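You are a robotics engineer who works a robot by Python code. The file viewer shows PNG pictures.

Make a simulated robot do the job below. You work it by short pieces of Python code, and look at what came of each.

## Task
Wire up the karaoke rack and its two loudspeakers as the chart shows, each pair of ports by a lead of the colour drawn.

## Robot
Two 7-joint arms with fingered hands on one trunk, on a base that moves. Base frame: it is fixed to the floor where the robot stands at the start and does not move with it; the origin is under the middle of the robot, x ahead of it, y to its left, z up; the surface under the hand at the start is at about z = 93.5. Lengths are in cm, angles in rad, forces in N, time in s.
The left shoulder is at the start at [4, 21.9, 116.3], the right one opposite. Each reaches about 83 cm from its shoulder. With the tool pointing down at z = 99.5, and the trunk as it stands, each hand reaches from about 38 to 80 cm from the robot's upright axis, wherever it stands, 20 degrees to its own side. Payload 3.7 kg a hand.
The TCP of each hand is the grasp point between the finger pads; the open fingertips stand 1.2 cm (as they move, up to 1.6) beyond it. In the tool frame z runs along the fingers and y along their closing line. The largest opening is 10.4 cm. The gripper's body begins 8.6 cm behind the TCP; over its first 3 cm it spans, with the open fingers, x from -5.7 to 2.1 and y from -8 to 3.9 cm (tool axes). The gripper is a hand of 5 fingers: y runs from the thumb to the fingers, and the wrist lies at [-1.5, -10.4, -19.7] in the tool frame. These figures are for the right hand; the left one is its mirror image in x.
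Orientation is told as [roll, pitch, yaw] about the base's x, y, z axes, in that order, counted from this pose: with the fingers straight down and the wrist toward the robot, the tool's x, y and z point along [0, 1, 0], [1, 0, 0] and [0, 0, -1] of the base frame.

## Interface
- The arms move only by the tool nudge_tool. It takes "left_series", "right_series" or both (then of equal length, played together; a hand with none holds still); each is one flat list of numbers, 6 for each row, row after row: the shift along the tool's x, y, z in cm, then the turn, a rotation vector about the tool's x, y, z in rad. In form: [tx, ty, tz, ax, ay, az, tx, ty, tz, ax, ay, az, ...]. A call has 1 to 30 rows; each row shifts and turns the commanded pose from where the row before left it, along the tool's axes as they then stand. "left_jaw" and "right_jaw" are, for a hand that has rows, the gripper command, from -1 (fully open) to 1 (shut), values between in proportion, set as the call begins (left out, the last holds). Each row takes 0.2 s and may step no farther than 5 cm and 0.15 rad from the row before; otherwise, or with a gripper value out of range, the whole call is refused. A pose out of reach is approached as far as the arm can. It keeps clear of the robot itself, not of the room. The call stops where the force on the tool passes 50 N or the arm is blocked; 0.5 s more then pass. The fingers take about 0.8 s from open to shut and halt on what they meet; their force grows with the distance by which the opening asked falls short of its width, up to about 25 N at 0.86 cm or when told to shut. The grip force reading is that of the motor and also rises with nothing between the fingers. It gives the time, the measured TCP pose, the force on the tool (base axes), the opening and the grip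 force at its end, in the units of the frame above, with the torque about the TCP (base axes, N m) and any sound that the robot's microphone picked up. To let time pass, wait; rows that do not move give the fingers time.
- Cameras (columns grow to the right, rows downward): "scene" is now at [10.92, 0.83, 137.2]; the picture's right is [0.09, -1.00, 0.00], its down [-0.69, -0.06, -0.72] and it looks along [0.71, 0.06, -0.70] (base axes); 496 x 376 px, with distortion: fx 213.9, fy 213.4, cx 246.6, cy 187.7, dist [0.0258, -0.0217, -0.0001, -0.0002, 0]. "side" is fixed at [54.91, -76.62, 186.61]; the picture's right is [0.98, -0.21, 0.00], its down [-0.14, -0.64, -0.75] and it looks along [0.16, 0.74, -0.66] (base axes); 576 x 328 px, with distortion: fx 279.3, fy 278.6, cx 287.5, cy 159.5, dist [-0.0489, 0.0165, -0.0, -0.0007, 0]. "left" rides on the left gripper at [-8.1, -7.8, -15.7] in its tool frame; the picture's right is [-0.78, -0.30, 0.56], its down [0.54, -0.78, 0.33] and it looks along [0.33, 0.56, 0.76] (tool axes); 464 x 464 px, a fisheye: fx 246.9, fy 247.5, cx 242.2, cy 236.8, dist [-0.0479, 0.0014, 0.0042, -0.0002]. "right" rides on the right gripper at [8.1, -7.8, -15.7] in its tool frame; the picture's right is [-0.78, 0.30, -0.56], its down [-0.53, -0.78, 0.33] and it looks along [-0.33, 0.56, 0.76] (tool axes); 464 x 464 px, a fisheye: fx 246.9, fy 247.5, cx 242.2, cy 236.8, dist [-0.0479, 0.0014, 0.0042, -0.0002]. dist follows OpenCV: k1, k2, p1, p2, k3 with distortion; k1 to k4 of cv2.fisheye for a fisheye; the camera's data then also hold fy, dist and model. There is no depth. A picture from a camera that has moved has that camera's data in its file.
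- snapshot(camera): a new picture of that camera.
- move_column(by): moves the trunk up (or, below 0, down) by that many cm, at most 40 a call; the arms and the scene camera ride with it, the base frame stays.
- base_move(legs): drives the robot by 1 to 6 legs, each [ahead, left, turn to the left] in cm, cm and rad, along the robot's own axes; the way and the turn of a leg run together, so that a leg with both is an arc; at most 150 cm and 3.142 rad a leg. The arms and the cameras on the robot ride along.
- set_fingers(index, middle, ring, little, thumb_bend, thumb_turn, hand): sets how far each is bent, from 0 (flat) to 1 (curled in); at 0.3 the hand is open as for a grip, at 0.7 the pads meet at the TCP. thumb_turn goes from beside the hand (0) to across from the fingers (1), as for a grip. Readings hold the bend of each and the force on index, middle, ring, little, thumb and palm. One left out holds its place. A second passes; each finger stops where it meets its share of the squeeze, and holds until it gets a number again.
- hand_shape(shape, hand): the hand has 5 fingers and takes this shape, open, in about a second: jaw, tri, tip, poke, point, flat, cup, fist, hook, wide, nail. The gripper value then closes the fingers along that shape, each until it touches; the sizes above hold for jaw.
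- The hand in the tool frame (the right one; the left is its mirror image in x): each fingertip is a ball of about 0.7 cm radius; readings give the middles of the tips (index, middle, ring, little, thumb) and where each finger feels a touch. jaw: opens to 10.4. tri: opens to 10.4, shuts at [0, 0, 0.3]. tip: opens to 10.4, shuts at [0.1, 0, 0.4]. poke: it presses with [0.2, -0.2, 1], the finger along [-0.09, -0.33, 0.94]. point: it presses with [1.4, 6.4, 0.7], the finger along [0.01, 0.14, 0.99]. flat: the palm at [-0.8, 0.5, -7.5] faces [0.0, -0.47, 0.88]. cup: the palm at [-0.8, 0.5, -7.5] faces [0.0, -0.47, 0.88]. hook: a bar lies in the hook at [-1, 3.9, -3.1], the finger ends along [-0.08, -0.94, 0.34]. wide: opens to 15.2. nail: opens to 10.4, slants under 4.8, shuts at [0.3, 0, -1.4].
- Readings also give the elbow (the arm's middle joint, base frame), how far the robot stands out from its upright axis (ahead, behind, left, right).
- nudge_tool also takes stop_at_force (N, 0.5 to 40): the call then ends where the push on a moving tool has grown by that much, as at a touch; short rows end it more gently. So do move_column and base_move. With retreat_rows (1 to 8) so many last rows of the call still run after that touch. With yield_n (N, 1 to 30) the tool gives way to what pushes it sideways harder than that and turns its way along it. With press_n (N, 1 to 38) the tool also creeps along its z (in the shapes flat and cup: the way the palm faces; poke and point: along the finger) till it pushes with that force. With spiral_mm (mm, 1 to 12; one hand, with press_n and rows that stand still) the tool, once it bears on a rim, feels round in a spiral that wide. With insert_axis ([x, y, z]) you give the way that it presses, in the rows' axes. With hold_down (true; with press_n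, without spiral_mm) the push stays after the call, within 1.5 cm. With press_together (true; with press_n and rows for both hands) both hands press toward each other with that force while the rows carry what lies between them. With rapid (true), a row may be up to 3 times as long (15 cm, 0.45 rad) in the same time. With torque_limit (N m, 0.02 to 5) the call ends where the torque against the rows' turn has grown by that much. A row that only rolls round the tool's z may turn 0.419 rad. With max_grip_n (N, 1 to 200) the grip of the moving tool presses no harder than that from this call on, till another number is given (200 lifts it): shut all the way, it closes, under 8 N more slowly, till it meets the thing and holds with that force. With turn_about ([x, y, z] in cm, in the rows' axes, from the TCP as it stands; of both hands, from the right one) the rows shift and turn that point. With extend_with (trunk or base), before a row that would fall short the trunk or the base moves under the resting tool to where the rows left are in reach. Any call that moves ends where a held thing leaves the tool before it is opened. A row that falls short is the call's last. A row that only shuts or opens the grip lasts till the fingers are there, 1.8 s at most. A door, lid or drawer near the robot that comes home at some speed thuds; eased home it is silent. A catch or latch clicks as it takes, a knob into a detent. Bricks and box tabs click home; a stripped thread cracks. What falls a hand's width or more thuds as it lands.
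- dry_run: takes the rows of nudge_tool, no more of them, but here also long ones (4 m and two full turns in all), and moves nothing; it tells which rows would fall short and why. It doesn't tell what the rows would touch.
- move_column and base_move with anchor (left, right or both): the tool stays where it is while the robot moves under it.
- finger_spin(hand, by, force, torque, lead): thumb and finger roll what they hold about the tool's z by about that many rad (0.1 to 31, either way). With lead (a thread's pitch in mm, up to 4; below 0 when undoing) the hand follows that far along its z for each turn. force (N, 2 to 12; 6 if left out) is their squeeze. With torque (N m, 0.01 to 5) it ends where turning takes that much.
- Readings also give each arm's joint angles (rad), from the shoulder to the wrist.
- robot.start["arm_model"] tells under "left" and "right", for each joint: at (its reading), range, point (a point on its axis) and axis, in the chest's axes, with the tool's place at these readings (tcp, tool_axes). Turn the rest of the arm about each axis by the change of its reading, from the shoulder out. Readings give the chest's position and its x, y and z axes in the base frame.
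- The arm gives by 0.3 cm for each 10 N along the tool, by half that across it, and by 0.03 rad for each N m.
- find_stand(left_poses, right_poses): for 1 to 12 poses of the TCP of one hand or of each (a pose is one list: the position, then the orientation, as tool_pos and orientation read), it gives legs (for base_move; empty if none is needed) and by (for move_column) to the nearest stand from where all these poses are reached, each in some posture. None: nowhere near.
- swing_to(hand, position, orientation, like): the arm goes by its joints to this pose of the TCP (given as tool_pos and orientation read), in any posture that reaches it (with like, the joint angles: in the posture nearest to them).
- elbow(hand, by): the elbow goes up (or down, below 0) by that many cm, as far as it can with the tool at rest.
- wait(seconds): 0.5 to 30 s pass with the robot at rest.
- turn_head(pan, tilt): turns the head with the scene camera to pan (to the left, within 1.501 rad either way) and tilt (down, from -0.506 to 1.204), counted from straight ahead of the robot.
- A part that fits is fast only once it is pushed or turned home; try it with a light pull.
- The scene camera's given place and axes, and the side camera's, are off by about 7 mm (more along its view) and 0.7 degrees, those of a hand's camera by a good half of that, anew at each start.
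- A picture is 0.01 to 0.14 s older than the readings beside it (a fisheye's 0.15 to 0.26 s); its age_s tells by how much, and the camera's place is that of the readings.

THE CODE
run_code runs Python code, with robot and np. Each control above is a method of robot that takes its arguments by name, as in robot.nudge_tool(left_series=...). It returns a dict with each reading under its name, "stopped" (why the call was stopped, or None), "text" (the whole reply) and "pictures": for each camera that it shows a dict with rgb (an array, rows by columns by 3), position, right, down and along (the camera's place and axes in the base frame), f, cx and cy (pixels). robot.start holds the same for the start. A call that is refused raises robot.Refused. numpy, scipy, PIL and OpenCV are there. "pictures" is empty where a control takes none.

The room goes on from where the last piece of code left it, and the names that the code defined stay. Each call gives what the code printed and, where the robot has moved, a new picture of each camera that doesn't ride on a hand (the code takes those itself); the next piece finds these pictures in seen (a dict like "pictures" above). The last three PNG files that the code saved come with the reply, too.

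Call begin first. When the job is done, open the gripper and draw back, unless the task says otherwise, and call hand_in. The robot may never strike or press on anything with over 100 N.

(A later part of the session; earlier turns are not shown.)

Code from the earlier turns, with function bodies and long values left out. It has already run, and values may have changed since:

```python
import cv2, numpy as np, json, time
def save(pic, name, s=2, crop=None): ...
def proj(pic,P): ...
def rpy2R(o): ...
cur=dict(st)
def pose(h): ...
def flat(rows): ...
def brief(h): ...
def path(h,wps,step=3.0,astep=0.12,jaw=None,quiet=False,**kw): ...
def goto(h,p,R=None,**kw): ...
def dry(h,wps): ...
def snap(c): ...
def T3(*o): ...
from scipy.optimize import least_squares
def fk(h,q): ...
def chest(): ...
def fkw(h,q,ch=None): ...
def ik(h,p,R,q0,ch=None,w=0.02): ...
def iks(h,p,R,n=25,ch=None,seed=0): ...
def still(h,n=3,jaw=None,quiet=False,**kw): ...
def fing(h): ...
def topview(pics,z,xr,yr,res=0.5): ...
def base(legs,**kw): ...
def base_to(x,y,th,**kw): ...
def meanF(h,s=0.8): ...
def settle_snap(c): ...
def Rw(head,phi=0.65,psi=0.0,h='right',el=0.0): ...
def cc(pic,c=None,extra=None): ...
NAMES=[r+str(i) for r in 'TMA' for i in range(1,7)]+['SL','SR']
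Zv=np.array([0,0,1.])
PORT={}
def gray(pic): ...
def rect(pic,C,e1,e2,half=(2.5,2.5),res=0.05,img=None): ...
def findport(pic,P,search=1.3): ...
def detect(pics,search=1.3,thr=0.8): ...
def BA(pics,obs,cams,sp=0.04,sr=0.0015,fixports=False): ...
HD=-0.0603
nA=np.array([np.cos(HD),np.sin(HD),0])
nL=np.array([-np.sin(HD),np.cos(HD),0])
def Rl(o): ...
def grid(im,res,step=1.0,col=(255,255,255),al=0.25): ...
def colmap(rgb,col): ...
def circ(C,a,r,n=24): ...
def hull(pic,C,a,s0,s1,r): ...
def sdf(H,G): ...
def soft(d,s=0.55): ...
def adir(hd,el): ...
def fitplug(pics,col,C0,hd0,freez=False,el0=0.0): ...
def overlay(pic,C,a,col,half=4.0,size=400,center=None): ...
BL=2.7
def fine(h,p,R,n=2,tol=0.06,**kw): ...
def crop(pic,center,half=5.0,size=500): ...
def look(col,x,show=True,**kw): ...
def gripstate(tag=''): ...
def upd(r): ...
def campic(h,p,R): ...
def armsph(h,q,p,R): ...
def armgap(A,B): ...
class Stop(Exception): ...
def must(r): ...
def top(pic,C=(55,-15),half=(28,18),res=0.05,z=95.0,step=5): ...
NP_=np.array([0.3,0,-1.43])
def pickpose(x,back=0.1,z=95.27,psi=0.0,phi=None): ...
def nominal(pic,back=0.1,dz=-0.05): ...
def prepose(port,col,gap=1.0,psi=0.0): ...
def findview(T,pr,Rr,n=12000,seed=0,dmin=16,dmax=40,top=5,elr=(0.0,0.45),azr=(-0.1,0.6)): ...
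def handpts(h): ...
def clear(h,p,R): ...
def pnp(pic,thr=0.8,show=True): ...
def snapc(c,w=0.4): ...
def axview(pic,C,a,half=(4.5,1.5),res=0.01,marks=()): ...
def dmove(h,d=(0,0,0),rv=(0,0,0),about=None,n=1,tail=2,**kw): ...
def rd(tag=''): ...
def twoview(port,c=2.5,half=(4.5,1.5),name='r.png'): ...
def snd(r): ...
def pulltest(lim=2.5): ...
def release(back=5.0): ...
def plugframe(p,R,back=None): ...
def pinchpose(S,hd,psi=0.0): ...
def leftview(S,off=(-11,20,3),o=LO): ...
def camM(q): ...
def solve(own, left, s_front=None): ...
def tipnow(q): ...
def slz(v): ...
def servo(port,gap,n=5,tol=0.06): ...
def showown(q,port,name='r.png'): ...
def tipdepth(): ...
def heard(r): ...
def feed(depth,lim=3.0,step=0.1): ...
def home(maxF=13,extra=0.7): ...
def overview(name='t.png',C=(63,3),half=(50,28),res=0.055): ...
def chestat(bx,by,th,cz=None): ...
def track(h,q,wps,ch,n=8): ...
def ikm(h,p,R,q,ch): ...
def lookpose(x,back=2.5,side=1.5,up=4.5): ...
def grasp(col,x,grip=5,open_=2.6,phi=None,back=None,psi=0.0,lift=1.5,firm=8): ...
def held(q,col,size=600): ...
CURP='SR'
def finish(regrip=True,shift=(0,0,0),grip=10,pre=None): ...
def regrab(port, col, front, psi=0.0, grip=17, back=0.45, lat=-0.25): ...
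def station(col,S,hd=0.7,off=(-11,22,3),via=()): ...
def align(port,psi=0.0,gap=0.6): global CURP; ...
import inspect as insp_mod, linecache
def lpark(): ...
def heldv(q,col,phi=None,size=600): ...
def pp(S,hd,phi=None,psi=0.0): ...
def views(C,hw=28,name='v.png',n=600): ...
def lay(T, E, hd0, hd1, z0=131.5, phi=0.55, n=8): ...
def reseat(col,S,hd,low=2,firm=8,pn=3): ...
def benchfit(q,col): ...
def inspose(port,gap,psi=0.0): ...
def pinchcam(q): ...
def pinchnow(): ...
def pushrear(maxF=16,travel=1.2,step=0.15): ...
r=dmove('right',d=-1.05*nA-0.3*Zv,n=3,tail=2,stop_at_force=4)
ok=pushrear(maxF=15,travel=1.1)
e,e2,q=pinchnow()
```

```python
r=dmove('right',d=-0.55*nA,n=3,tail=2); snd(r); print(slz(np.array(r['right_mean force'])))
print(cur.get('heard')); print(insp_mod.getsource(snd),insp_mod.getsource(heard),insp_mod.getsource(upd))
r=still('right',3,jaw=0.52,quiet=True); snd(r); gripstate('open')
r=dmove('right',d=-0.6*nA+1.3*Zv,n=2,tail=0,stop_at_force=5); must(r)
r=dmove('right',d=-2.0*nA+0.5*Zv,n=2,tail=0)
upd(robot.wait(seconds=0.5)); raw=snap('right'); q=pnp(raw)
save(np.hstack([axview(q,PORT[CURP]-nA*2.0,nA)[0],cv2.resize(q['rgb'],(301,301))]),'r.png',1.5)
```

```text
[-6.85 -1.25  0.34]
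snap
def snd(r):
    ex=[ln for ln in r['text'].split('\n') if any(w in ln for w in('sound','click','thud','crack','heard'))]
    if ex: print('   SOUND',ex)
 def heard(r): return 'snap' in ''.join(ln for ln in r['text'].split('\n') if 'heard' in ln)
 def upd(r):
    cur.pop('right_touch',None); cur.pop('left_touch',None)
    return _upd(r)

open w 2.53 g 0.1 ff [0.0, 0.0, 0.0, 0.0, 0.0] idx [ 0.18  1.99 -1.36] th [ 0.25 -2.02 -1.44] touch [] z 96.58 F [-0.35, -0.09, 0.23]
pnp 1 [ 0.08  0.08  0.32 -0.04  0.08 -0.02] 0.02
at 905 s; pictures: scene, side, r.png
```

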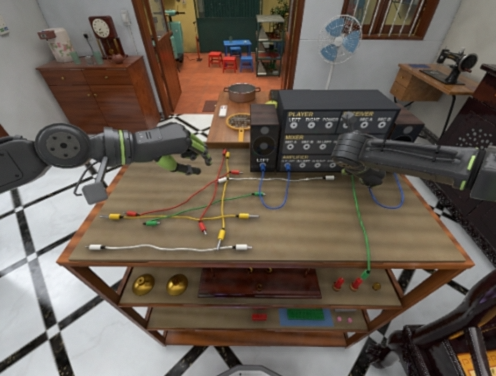

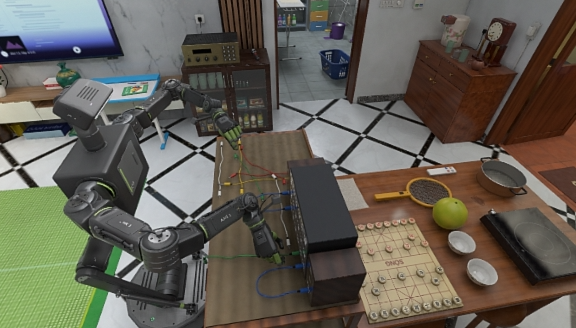

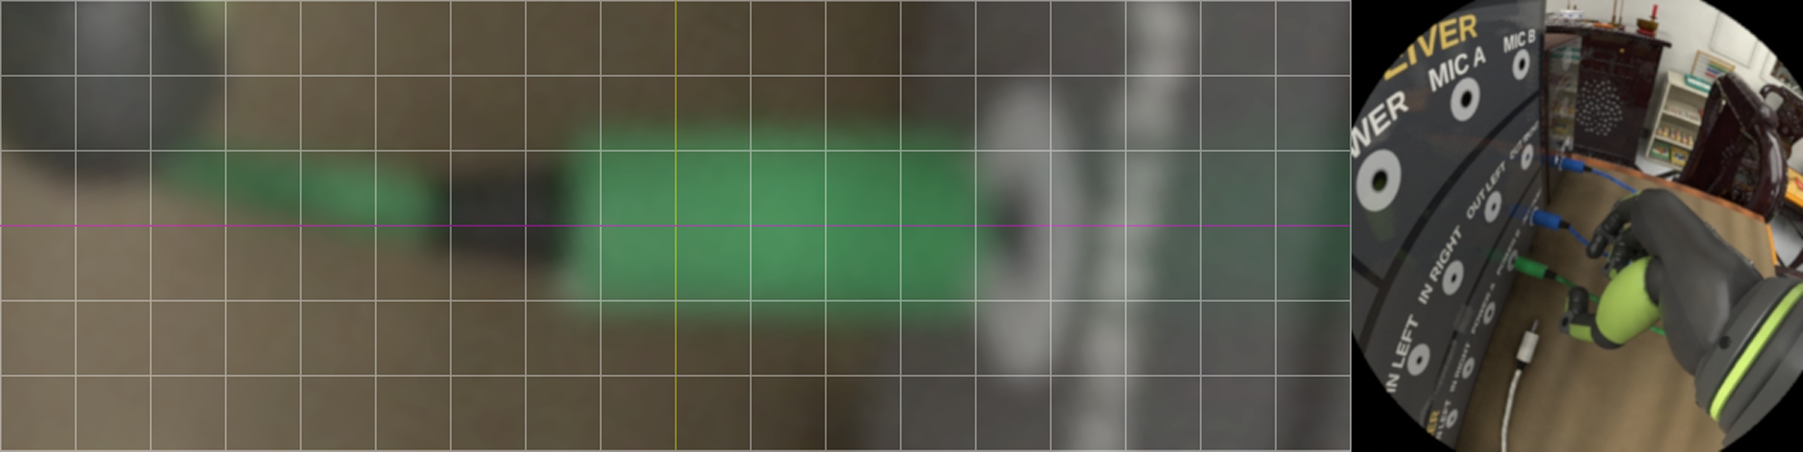

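```python
must(goto('right',*pp((60,-24,101),-0.5),step=1.5,quiet=True)); upd(robot.wait(seconds=0.5))
raw=snap('right'); q=cc(raw)
for n in NAMES:
    f=findport(q,PORT[n],0.9)
    if f: print(n,np.round(f[0]-proj(q,PORT[n]),2),round(f[1],2))
im=cv2.resize(q['rgb'],None,fx=2.5,fy=2.5,interpolation=cv2.INTER_CUBIC)
for n in NAMES:
    u,v=(proj(q,PORT[n])+0.5)*2.5-0.5; cv2.drawMarker(im,(int(u),int(v)),(255,0,255),cv2.MARKER_CROSS,12,1)
save(im,'r.png',1)
```

```text
T5 [-6.71  5.53] 0.92
M3 [-3.97  2.82] 0.95
M4 [-4.65  3.5 ] 0.96
M5 [-5.    3.53] 0.95
A2 [-2.71  1.4 ] 0.81
A3 [-3.28  2.2 ] 0.92
A4 [-3.59  2.42] 0.93
at 907 s; pictures: scene, side, r.png
```

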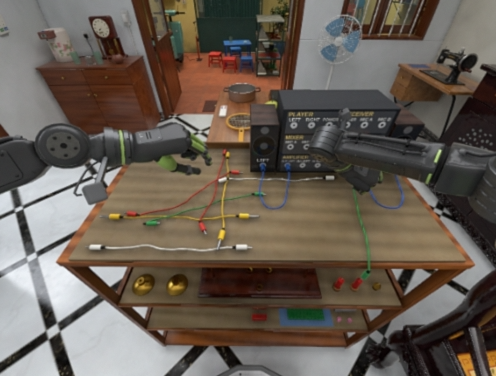

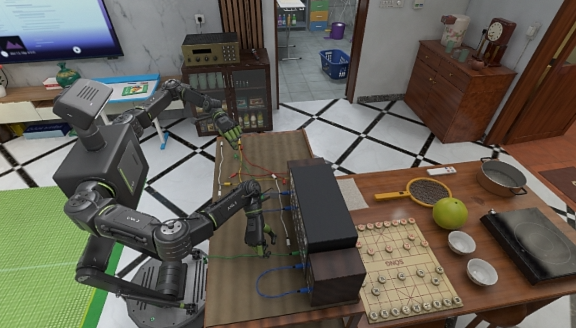

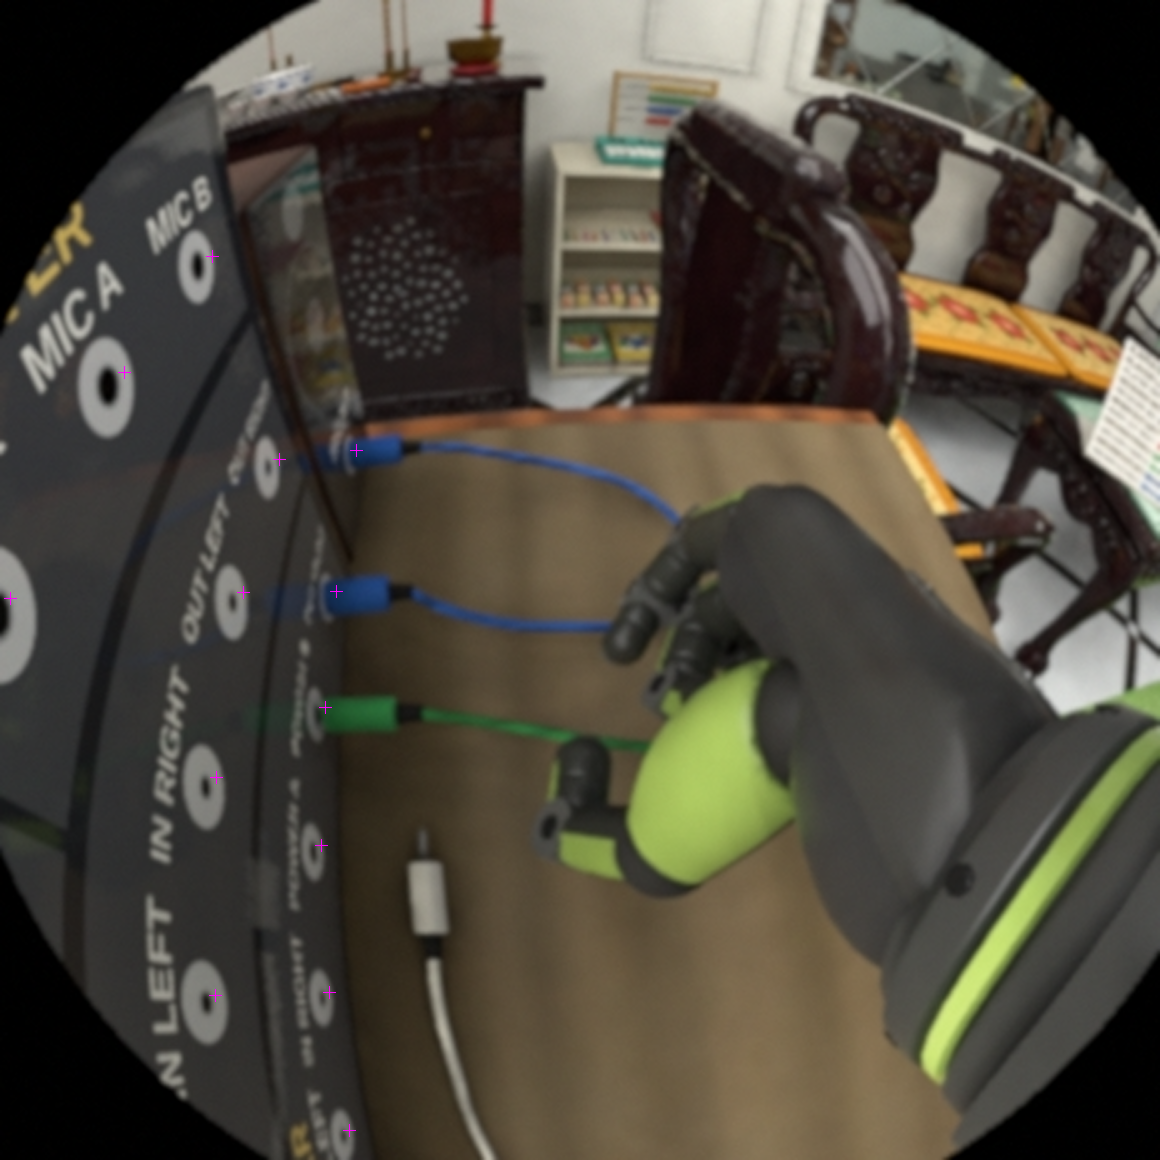

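```python
def pnp(pic,thr=0.8,show=True):
    q=cc(pic) if 'corrected' not in pic else pic
    z=dict(q); M=camM(z); out=z
    for it,srch in enumerate((0.9,0.45)):
        ob=[(PORT[n],f[0]) for n in NAMES for f in [findport(out,PORT[n],srch)] if f and f[1]>thr]
        if not ob:
            if it==0: print('no ports')
            break
        P=np.array([o[0] for o in ob]); U=np.array([o[1] for o in ob])
        full=lambda e: e[:6]+np.r_[M.T@np.r_[e[6:],0],0,0,0]
        f=lambda e: np.r_[((proj(cc(z,full(e)),P)-U)/0.12).ravel(),(e-np.r_[[0]*6,WOFF])/np.array([.05]*3+[.0015]*3+[.15,.15])]
        s=least_squares(f,np.r_[[0.]*6,WOFF],loss='soft_l1',f_scale=2,x_scale=[.05]*3+[.0015]*3+[.1,.1])
        out=cc(z,full(s.x)); out['pnp']=(len(ob),s.x[6:].copy(),round(0.12*np.sqrt(np.mean(s.fun[:-8]**2)),2))
    if show and 'pnp' in out: print('pnp',out['pnp'])
    return out
WOFF=np.zeros(2)
q=pnp(raw); WOFF=q['pnp'][1]
pr,Rr=pp((52,-34,108),0.3); must(goto('right',pr,Rr,step=2,quiet=True))
T=PORT['A5']-1.5*nA
vs=findview(T,pr,Rr,elr=(0.05,0.35),azr=(0.1,0.5))
for v in vs: print(v)
```

```text
pnp (8, array([-0.32, -0.12]), np.float64(0.09))
at 910 s; pictures: scene, side
```

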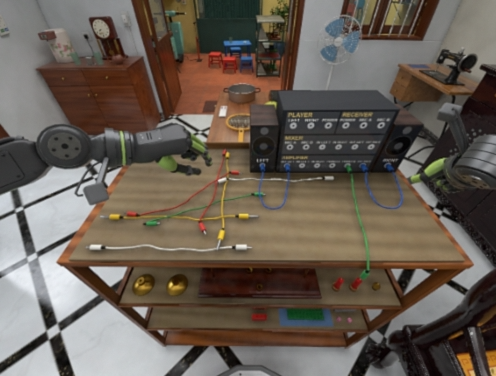

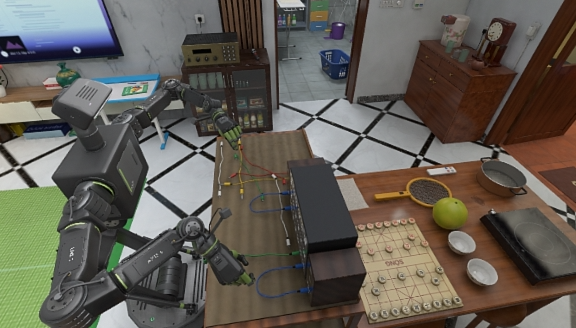

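```python
vs=findview(T,pr,Rr,elr=(0.1,0.6),azr=(0.1,0.9),n=15000)
for v in vs: print(v)
if vs:
    _,lp,o,uv,g,cp=vs[0]; lR=rpy2R(o)
    must(path('left',[(lp+[-4,6,7],lR),(lp,lR)],step=3,quiet=True))
    l=snapc('left'); print(l.get('pnp'))
    v1,t1=axview(l,PORT['A5']-nA*2.0,nA); print(slz(t1))
    save(np.hstack([v1,cv2.resize(l['rgb'],(301,301))]),'r.png',1.5)
```

```text
(39.8, array([ 62.46, -20.63, 106.84]), array([ 0.67, -0.77, -1.78]), array([313.46, 319.76]), np.float64(11.9), array([ 48.86,  -6.92, 106.56]))
(42.9, array([ 61.74, -14.22, 102.61]), array([ 0.24, -0.9 , -1.16]), array([303.04, 259.96]), np.float64(17.4), array([ 45.01,  -4.84, 104.82]))
(43.5, array([ 61.99, -20.49, 109.55]), array([ 0.59, -0.67, -1.71]), array([323.22, 321.54]), np.float64(12.0), array([ 48.32,  -6.98, 111.37]))
(44.4, array([ 62.18, -15.19, 112.67]), array([ 0.51, -1.09, -1.66]), array([348.43, 350.4 ]), np.float64(15.5), array([ 48.63,  -1.66, 110.21]))
(44.5, array([ 56.28, -19.8 , 108.97]), array([ 0.69, -0.49, -2.21]), array([298.04, 361.3 ]), np.float64(9.8), array([ 49.26,  -1.97, 111.39]))
(7, array([-0.34,  0.03]), np.float64(0.4))
[-0.   -0.44  0.9 ]
at 914 s; pictures: scene, side, r.png
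```

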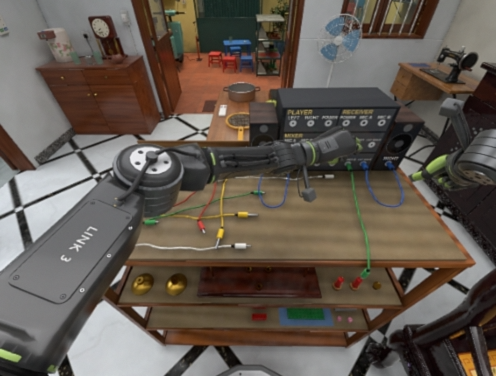

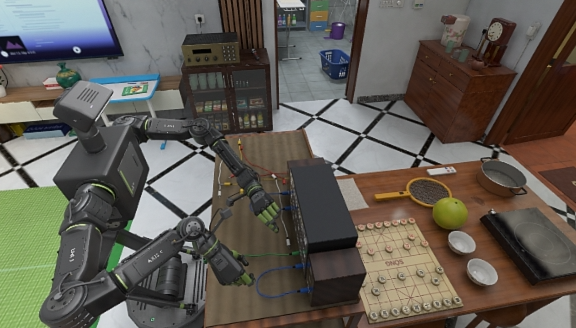

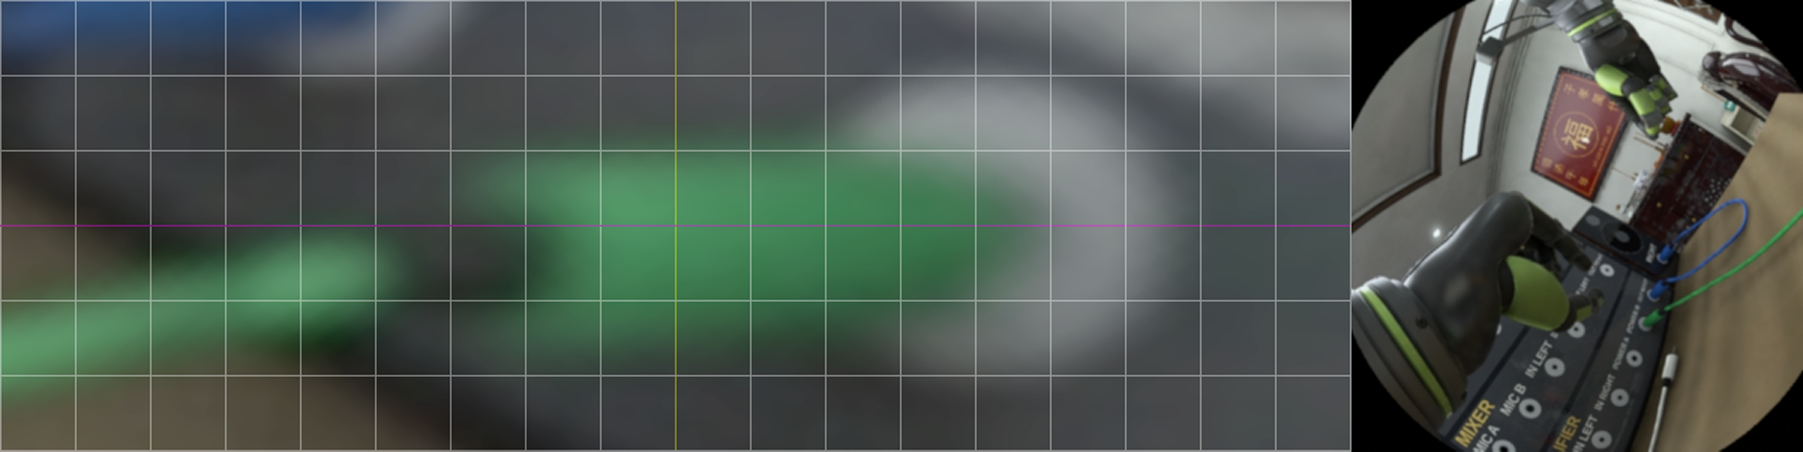

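```python
def lwait():
    bx,by,_=cur['robot x, y, heading']; p,R=pose('left')
    must(path('left',[(p+[-5,8,6],R),((50,by+20,116),rpy2R((0.2,-0.6,-1.3)))],step=3,quiet=True))
lwait()
def pinchto(tgt,n=3,tol=0.07):
    for i in range(n+1):
        e,e2,q=pinchnow(); d=np.array(tgt)-e
        if np.abs(d).max()<tol or i==n: break
        dmove('right',d=d[0]*nA+d[1]*nL+d[2]*Zv,n=2,tail=2,stop_at_force=5)
    print('pinch',e,'readings',e2,q.get('pnp')); return q
def behind(port,front,dz=0.25,phi=None,grip=12,lat=-0.26):
    global CURP
    CURP=port; s=front-BL-0.75; W=np.r_[WOFF,0]
    p,R=pp(PORT[port]+nA*s+nL*lat+Zv*dz-W,HD,phi)
    must(path('right',[(p-nA*3+Zv*3,R),(p-nA*0.3+Zv*1.4,R)],step=1.5,jaw=0.55,quiet=True))
    must(goto('right',p,R,step=0.3,stop_at_force=5,quiet=True)); still('right',2,quiet=True)
    pinchto((s,lat,dz)); still('right',6,jaw=1,max_grip_n=grip,quiet=True); gripstate('shut')
def Fnow(r): return slz(np.array(r['right_mean force']))
def wigglepush(F0=11,Fmax=15,travel=1.0,n=16):
    s0=pose('right')[0]@nA; pat=[(0,1),(0,1),(0,-1),(0,-1),(1,0),(-1,0),(-1,0),(1,0),(0,-1),(0,1)]; k=0
    F=Fnow(cur)
    for i in range(n):
        if -F[0]<F0-1: d=nA*float(np.clip((F0+F[0])*0.04,0.1,0.25))
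        else:
            a,b=pat[k%len(pat)]; k+=1; d=0.11*(a*nL+b*Zv)
        r=dmove('right',d=d,n=2,tail=3); snd(r); F=Fnow(r); t=pose('right')[0]@nA-s0
        print('  ',slz(d),'t %.2f'%t,'F',F,'w',cur['right_gripper_width'],'z',pose('right')[0][2])
        if heard(r): return True
        if r['stopped'] or -F[0]>Fmax or t>travel or np.abs(F[1:]).max()>5: print('ended',r['stopped']); return False
    return False
behind('A5',-0.33,dz=0.3)
ok=wigglepush(); print(ok); gripstate()
e,e2,q=pinchnow(); print(e,e2)
save(np.hstack([axview(q,PORT[CURP]-nA*2.0,nA)[0],cv2.resize(q['rgb'],(301,301))]),'r.png',1.5)
```

```text
pinch [-3.95 -0.61  0.46] readings [-3.55 -0.46  0.41] (10, array([-0.34, -0.12]), np.float64(0.1))
shut w 0.0 g 11.9 ff [9.7, 0.0, 0.1, 0.0, 9.7] idx [ 0.39  0.51 -1.29] th [ 0.17 -1.05 -1.52] touch [[-0.01, -0.12, -0.75], [-0.05, -0.63, -0.72]] z 96.99 F [-0.46, 0.2, 0.19]
   [ 0.25 -0.    0.  ] t 0.30 F [-0.99  1.19  1.48] w 0.0 z 96.92
   [ 0.25 -0.    0.  ] t 0.52 F [-3.07  1.    1.91] w 0.0 z 97.05
   [ 0.25 -0.    0.  ] t 0.77 F [-3.02  1.7   3.23] w 0.0 z 97.08
   [ 0.25 -0.    0.  ] t 0.95 F [-4.6   0.78  4.38] w 0.0 z 97.03
   [ 0.25 -0.    0.  ] t 1.23 F [-5.12  0.13  4.9 ] w 0.0 z 97.11
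ended None
False
 w 0.0 g 12.3 ff [0.0, 0.0, 0.0, 0.0, 0.0] idx [ 0.64  0.17 -1.46] th [ 0.07 -0.7  -1.57] touch [] z 97.11 F [-5.1, 0.44, 4.9]
[-2.7  -0.31  0.58] [-2.35 -0.32  0.55]
at 936 s; pictures: scene, side, r.png
```

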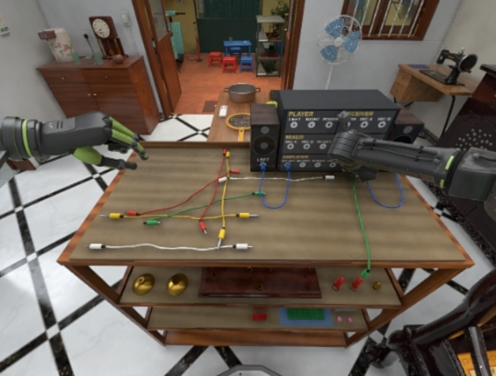

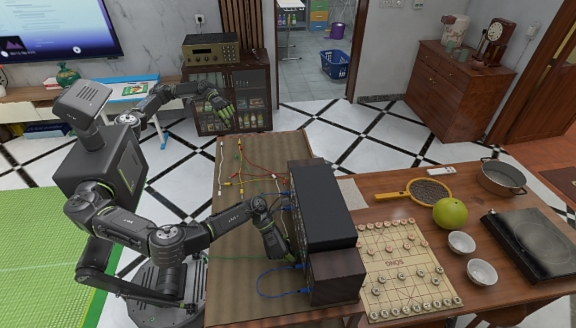

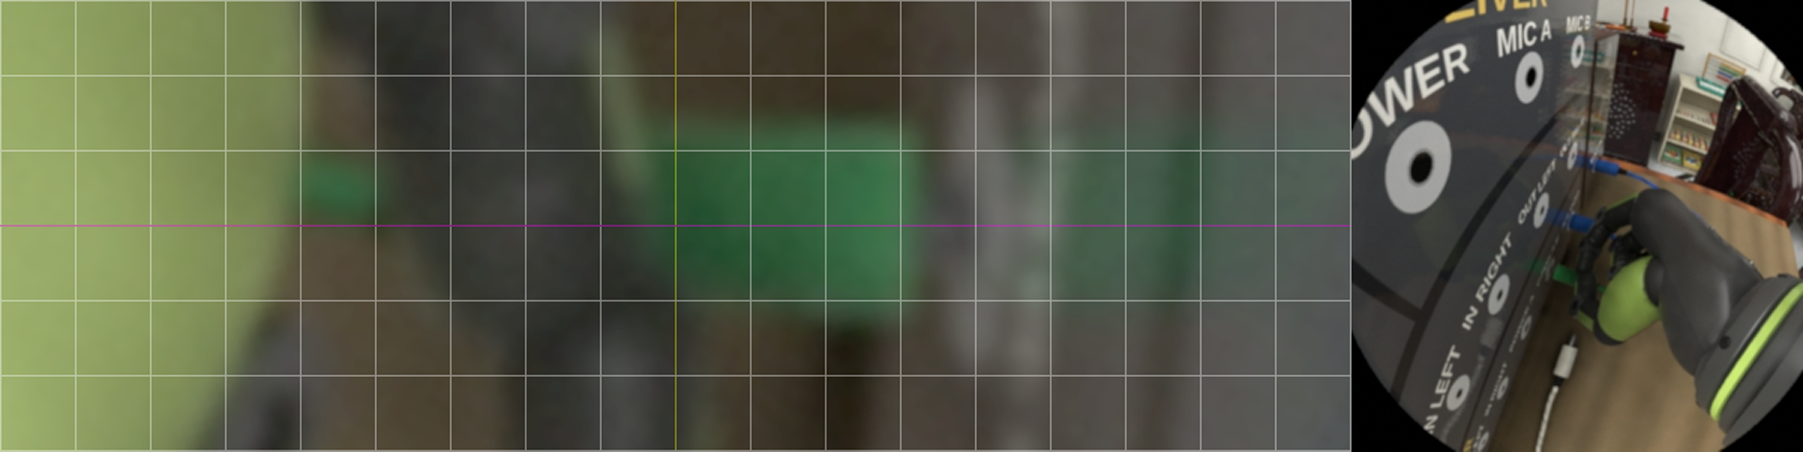

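```python
r=dmove('right',d=-0.5*nA+0.6*Zv,n=2,tail=2); snd(r); print(Fnow(r))
r=still('right',3,jaw=0.55,quiet=True); snd(r); gripstate('open')
r=dmove('right',d=-1.6*nA+0.4*Zv,n=2,tail=2); snd(r)
e,e2,q=pinchnow(); print(e,e2,q.get('pnp'))
save(np.hstack([axview(q,PORT[CURP]-nA*2.0,nA)[0],cv2.resize(q['rgb'],(301,301))]),'r.png',1.5)
```

```text
[0.15 0.03 0.02]
open w 2.24 g 0.1 ff [0.1, 0.0, 0.0, 0.0, 0.1] idx [ 0.24  1.96 -1.32] th [ 0.32 -1.9  -1.52] touch [] z 97.53 F [0.12, 0.09, 0.16]
[-4.58 -0.63  1.33] [-4.18 -0.49  1.23] (10, array([-0.39, -0.09]), np.float64(0.07))
at 940 s; pictures: scene, side, r.png
```

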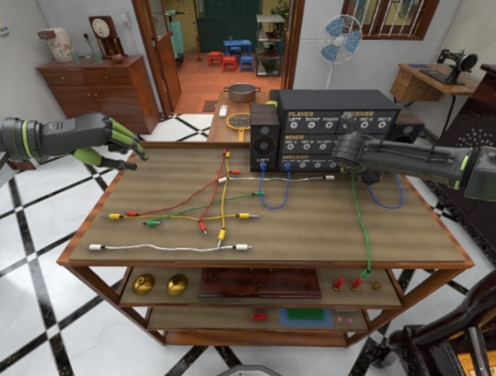

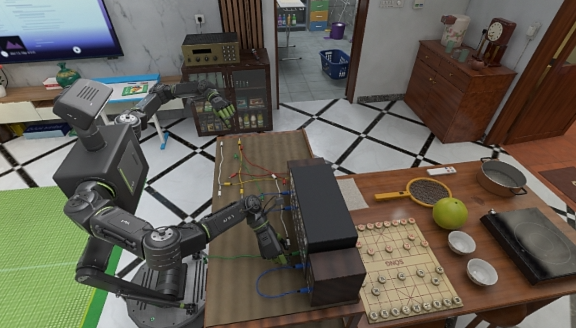

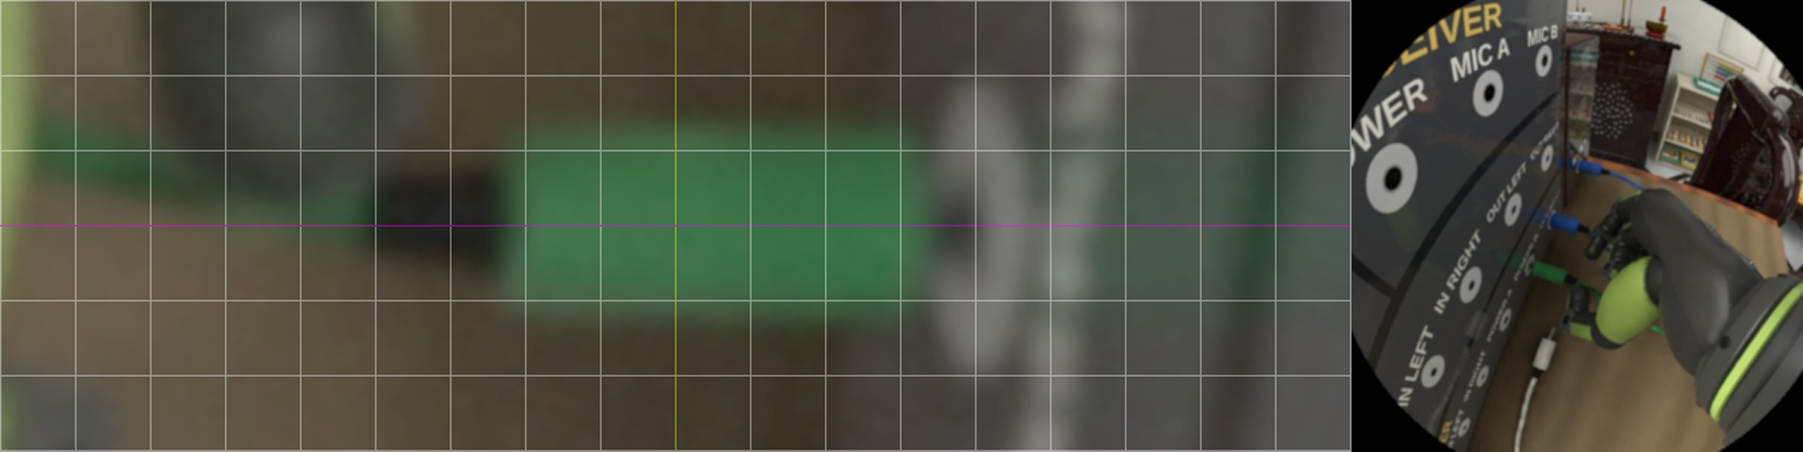

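```python
def pinchto(tgt,n=4,tol=0.09):
    for i in range(n+1):
        upd(robot.wait(seconds=0.5)); e,e2,q=pinchnow(); d=np.array(tgt)-e; print('  pinch',e,'readings',e2)
        if np.abs(d).max()<tol or i==n: break
        dmove('right',d=(d[0]*nA+d[1]*nL+d[2]*Zv)*(1 if np.abs(d).max()>0.3 else 0.8),n=int(1+np.abs(d).max()/0.5),tail=1)
    return q
dmove('right',d=1.2*nA+0.35*nL-0.6*Zv,n=3,tail=0,stop_at_force=4)
pinchto((-2.3,-0.26,-0.22))
r=still('right',6,jaw=1,max_grip_n=8,quiet=True); snd(r); gripstate('8')
r=still('right',4,jaw=1,max_grip_n=24,quiet=True); snd(r); gripstate('24')
e,e2,q=pinchnow(); print(e,e2,q.get('pnp'))
save(np.hstack([axview(q,PORT[CURP]-nA*2.0,nA)[0],cv2.resize(q['rgb'],(301,301))]),'r.png',1.5)
```

```text
pinch [-3.59 -0.08  0.83] readings [-3.07 -0.11  0.8 ]
  pinch [-2.28 -0.13 -0.27] readings [-1.85 -0.17 -0.22]
  pinch [-2.29 -0.2  -0.25] readings [-1.84 -0.22 -0.23]
8 w 0.5 g 8.1 ff [8.8, 0.0, 0.1, 0.0, 9.4] idx [ 0.35  0.84 -1.28] th [ 0.4  -1.45 -1.49] touch [[0.46, 0.31, -1.29], [0.11, -0.79, -1.32]] z 96.37 F [-0.56, 0.74, 0.49]
24 w 0.32 g 24.2 ff [23.8, 0.0, 0.0, 0.0, 24.2] idx [ 0.39  0.7  -1.31] th [ 0.29 -1.3  -1.54] touch [[0.35, 0.33, -1.33], [0.3, -0.77, -1.38]] z 96.36 F [-1.19, 0.31, 0.12]
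[-2.39 -0.29 -0.1 ] [-1.99 -0.29 -0.2 ] (3, array([-0.42,  0.03]), np.float64(0.05))
at 947 s; pictures: scene, side, r.png
```

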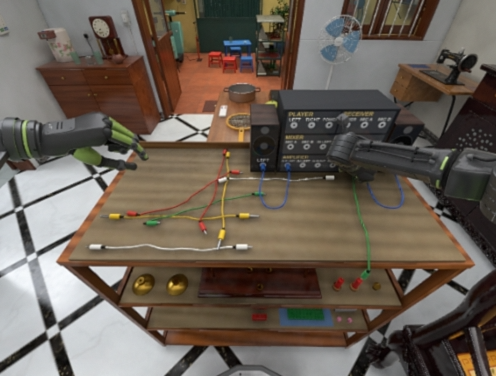

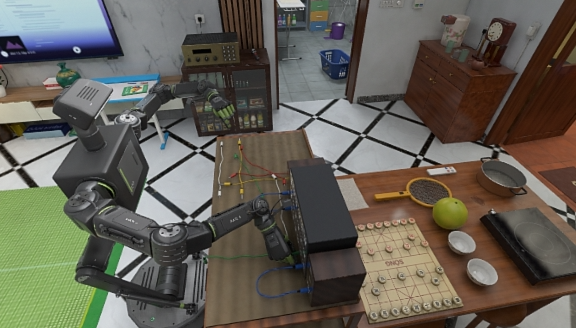

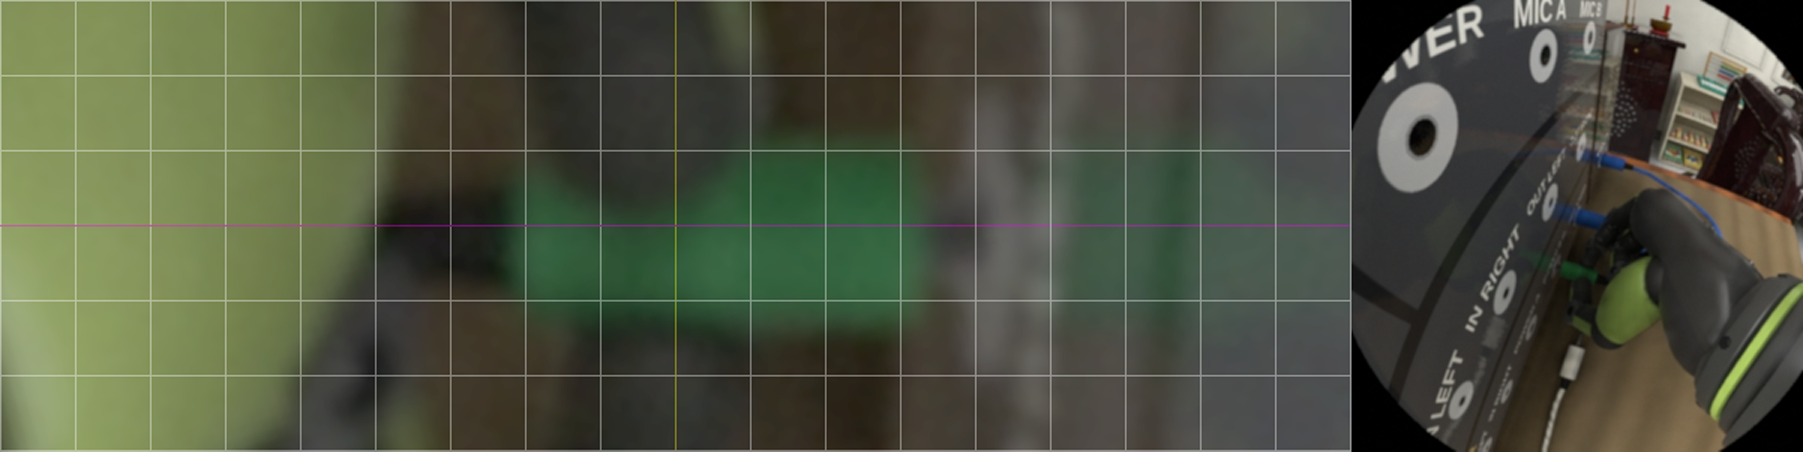

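```python
def wigglepush(F0=10,Fmax=15,travel=0.9,n=14,amp=0.1):
    s0=pose('right')[0]@nA; pat=[(0,1),(0,1),(0,-1),(-1,0),(1,0),(1,0),(-1,0),(0,-1),(0,-1),(0,1)]; k=0
    F=Fnow(cur)
    for i in range(n):
        if -F[0]<F0-1.5: d=nA*float(np.clip((F0+F[0])*0.04,0.1,0.2))
        else:
            a,b=pat[k%len(pat)]; k+=1; d=amp*(a*nL+b*Zv)
        r=dmove('right',d=d,n=2,tail=3); snd(r); F=Fnow(r); t=pose('right')[0]@nA-s0
        print('  ',slz(d),'t %.2f'%t,'F',F,'w',cur['right_gripper_width'],'g',cur['right_finger_force'],'z',pose('right')[0][2])
        if heard(r): return True
        if r['stopped'] or -F[0]>Fmax or t>travel or np.abs(F[1:]).max()>5: print('ended',r['stopped']); return False
    return False
def portview(name='r.png'):
    e,e2,q=pinchnow(); print('pinch',e,e2,q.get('pnp'))
    save(np.hstack([axview(q,PORT[CURP]-nA*2.0,nA)[0],cv2.resize(q['rgb'],(301,301))]),name,1.3); return q
ok=wigglepush(); print(ok); gripstate(); q=portview()
```

```text
[ 0.2 -0.   0. ] t 0.05 F [-4.19  0.36 -0.16] w 0.32 g 24.1 z 96.37
   [ 0.2 -0.   0. ] t 0.29 F [-7.83  0.37  0.27] w 0.32 g 24.1 z 96.31
   [ 0.1 -0.   0. ] t 0.35 F [-10.66  -0.09   0.6 ] w 0.33 g 24.1 z 96.31
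   [0.  0.  0.1] t 0.33 F [-9.59 -0.61  0.06] w 0.3 g 23.7 z 96.33
   [0.  0.  0.1] t 0.32 F [-10.72  -0.68  -0.36] w 0.3 g 23.8 z 96.37
   [ 0.   0.  -0.1] t 0.31 F [-11.51  -0.46   0.06] w 0.3 g 24.0 z 96.32
   [-0.  -0.1  0. ] t 0.32 F [-11.8    1.56   0.18] w 0.3 g 24.7 z 96.32
   [0.  0.1 0. ] t 0.33 F [-11.41  -0.21  -0.04] w 0.3 g 23.6 z 96.35
   [0.  0.1 0. ] t 0.38 F [-10.48   0.57   0.15] w 0.35 g 24.1 z 96.43
   SOUND ['heard: snap']
   [-0.  -0.1  0. ] t 0.37 F [-6.52  1.21 -0.43] w 0.35 g 24.2 z 96.42
True
 w 0.35 g 24.2 ff [23.4, 0.1, 0.0, 0.1, 25.0] idx [ 0.39  0.7  -1.31] th [ 0.32 -1.33 -1.53] touch [[0.41, 0.18, -1.41], [0.43, -0.92, -1.36]] z 96.42 F [-6.44, 1.6, -0.43]
pinch [-2.03 -0.28 -0.08] [-1.62 -0.24 -0.14] (4, array([-0.37, -0.01]), np.float64(0.09))
at 958 s; pictures: scene, side, r.png
```

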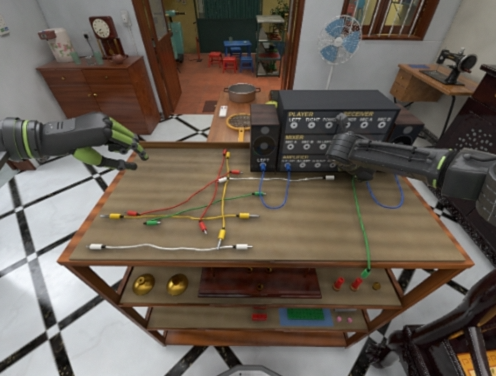

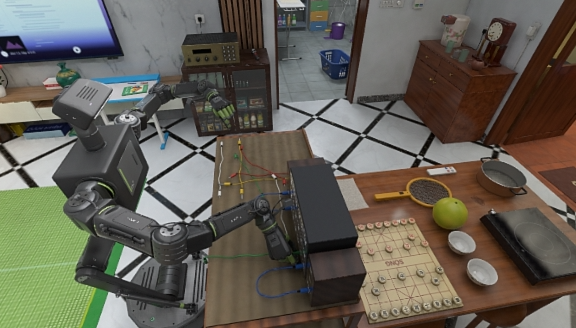

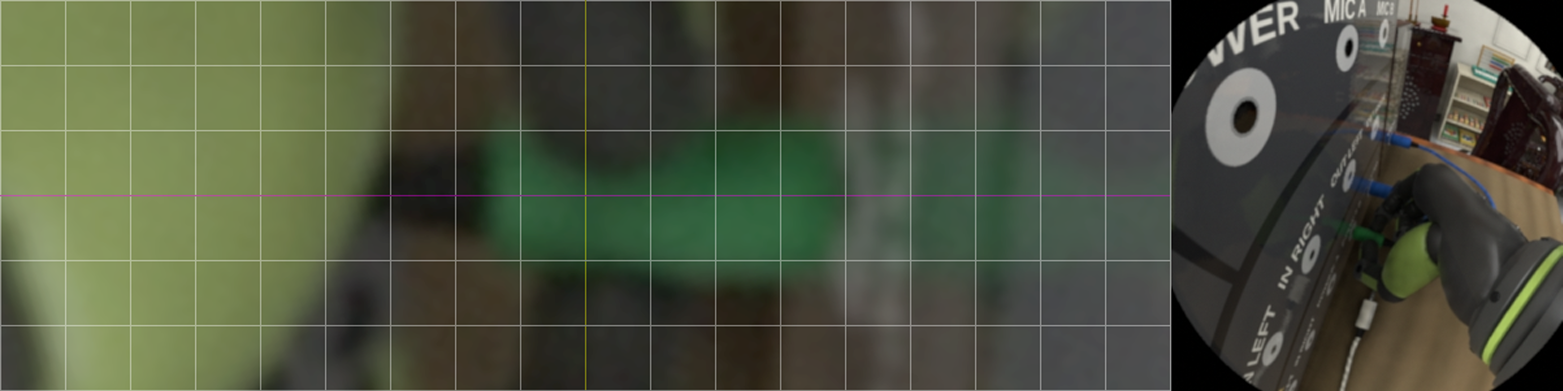

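```python
pulltest(); dmove('right',d=0.15*nA); release(); q=portview()
p,R=pose('right'); must(goto('right',p+np.array([-6,-6,8]),R,step=2,quiet=True))
upd(robot.turn_head(pan=0.1,tilt=0.8)); lpark(); q=overview()
```

```text
pull s,l,z [-1.06 -0.36 -1.54] rot [0.002, -0.004, 0.003] F [4.22, 1.18, -0.47] None
open w 2.54 g 0.1 ff [5.5, 0.0, 0.1, 0.1, 0.1] idx [ 0.24  1.84 -1.46] th [ 0.2  -2.09 -1.49] touch [[0.01, 4.48, -1.91]] z 96.43 F [0.67, 2.81, 0.82]
pinch [-7.69 -0.52  2.67] [-7.26 -0.59  2.66] (10, array([-0.36,  0.08]), np.float64(0.07))
at 972 s; pictures: scene, side, r.png, t.png
```

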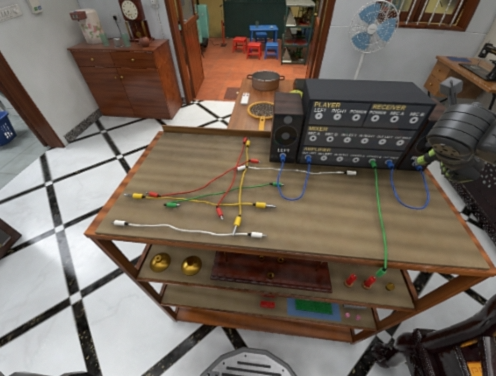

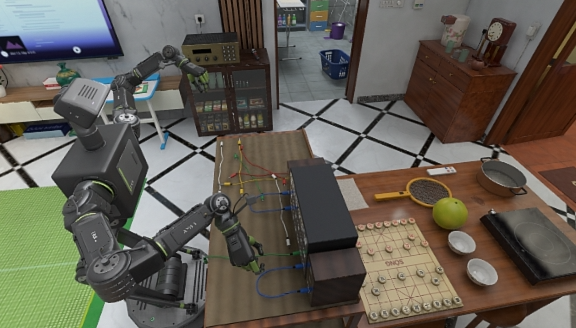

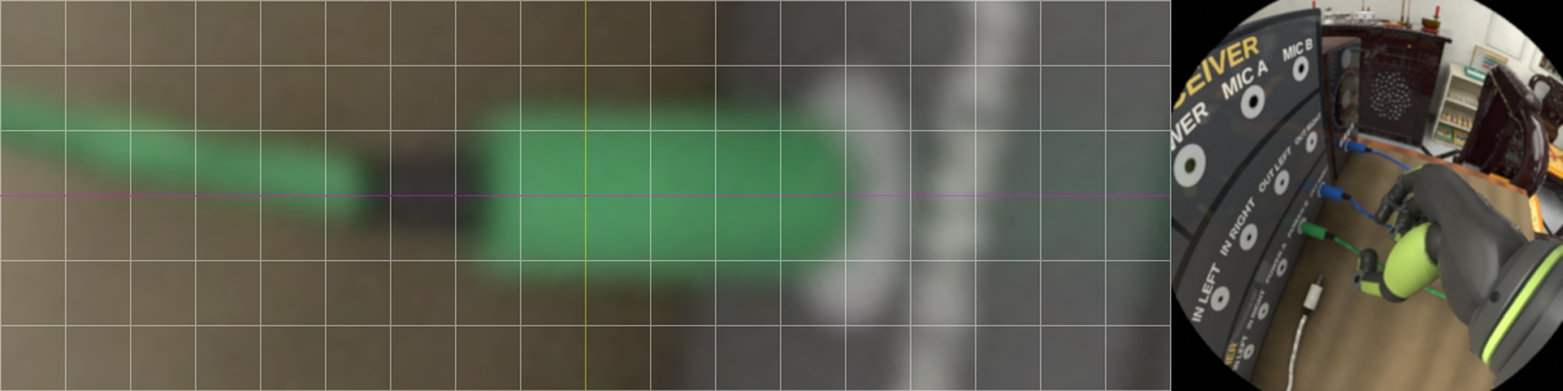

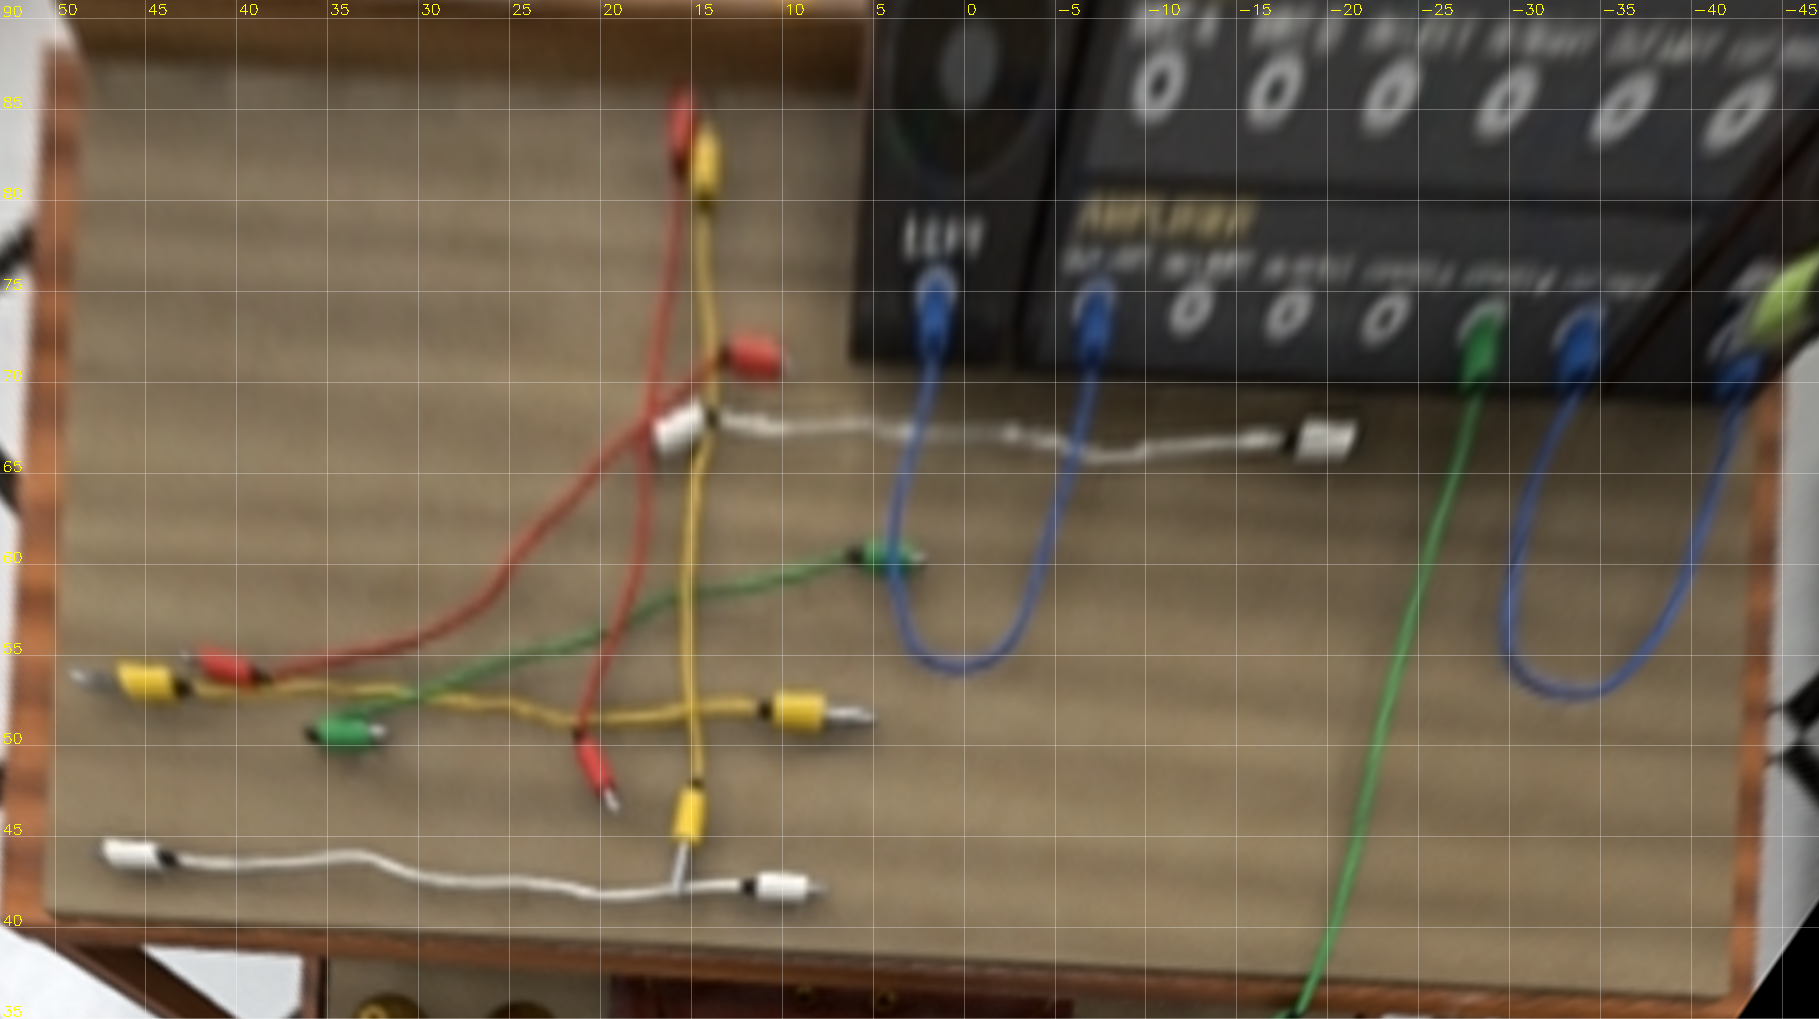

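```python
def release(back=5.0):
    r=still('right',3,jaw=1-1.85/5.2,quiet=True); snd(r); gripstate('open')
    r=dmove('right',d=-0.8*nA+1.3*Zv,n=2,tail=0,stop_at_force=5); snd(r); must(r)
    r=dmove('right',d=-back*nA+1.5*Zv,n=4,tail=0); snd(r)
must(path('right',[pp((50,-15,110),0.8),pp((50,2,108),1.57)],step=3,quiet=True))
base_to(3.7,30,-0.054); print(cur['robot x, y, heading']); WOFF=np.zeros(2)
x=np.array([50.7,34,95.13,np.pi/2,0])
x=look('green',x,back=3.5)
```

```text
base [4.09, 30.12, -0.049] None [53.2, 31.6, 62.1, 50.7]
[4.09, 30.12, -0.049]
plug [51.04 33.94 95.13  1.54  0.  ] 0.209
at 980 s; pictures: scene, side, look.png
```

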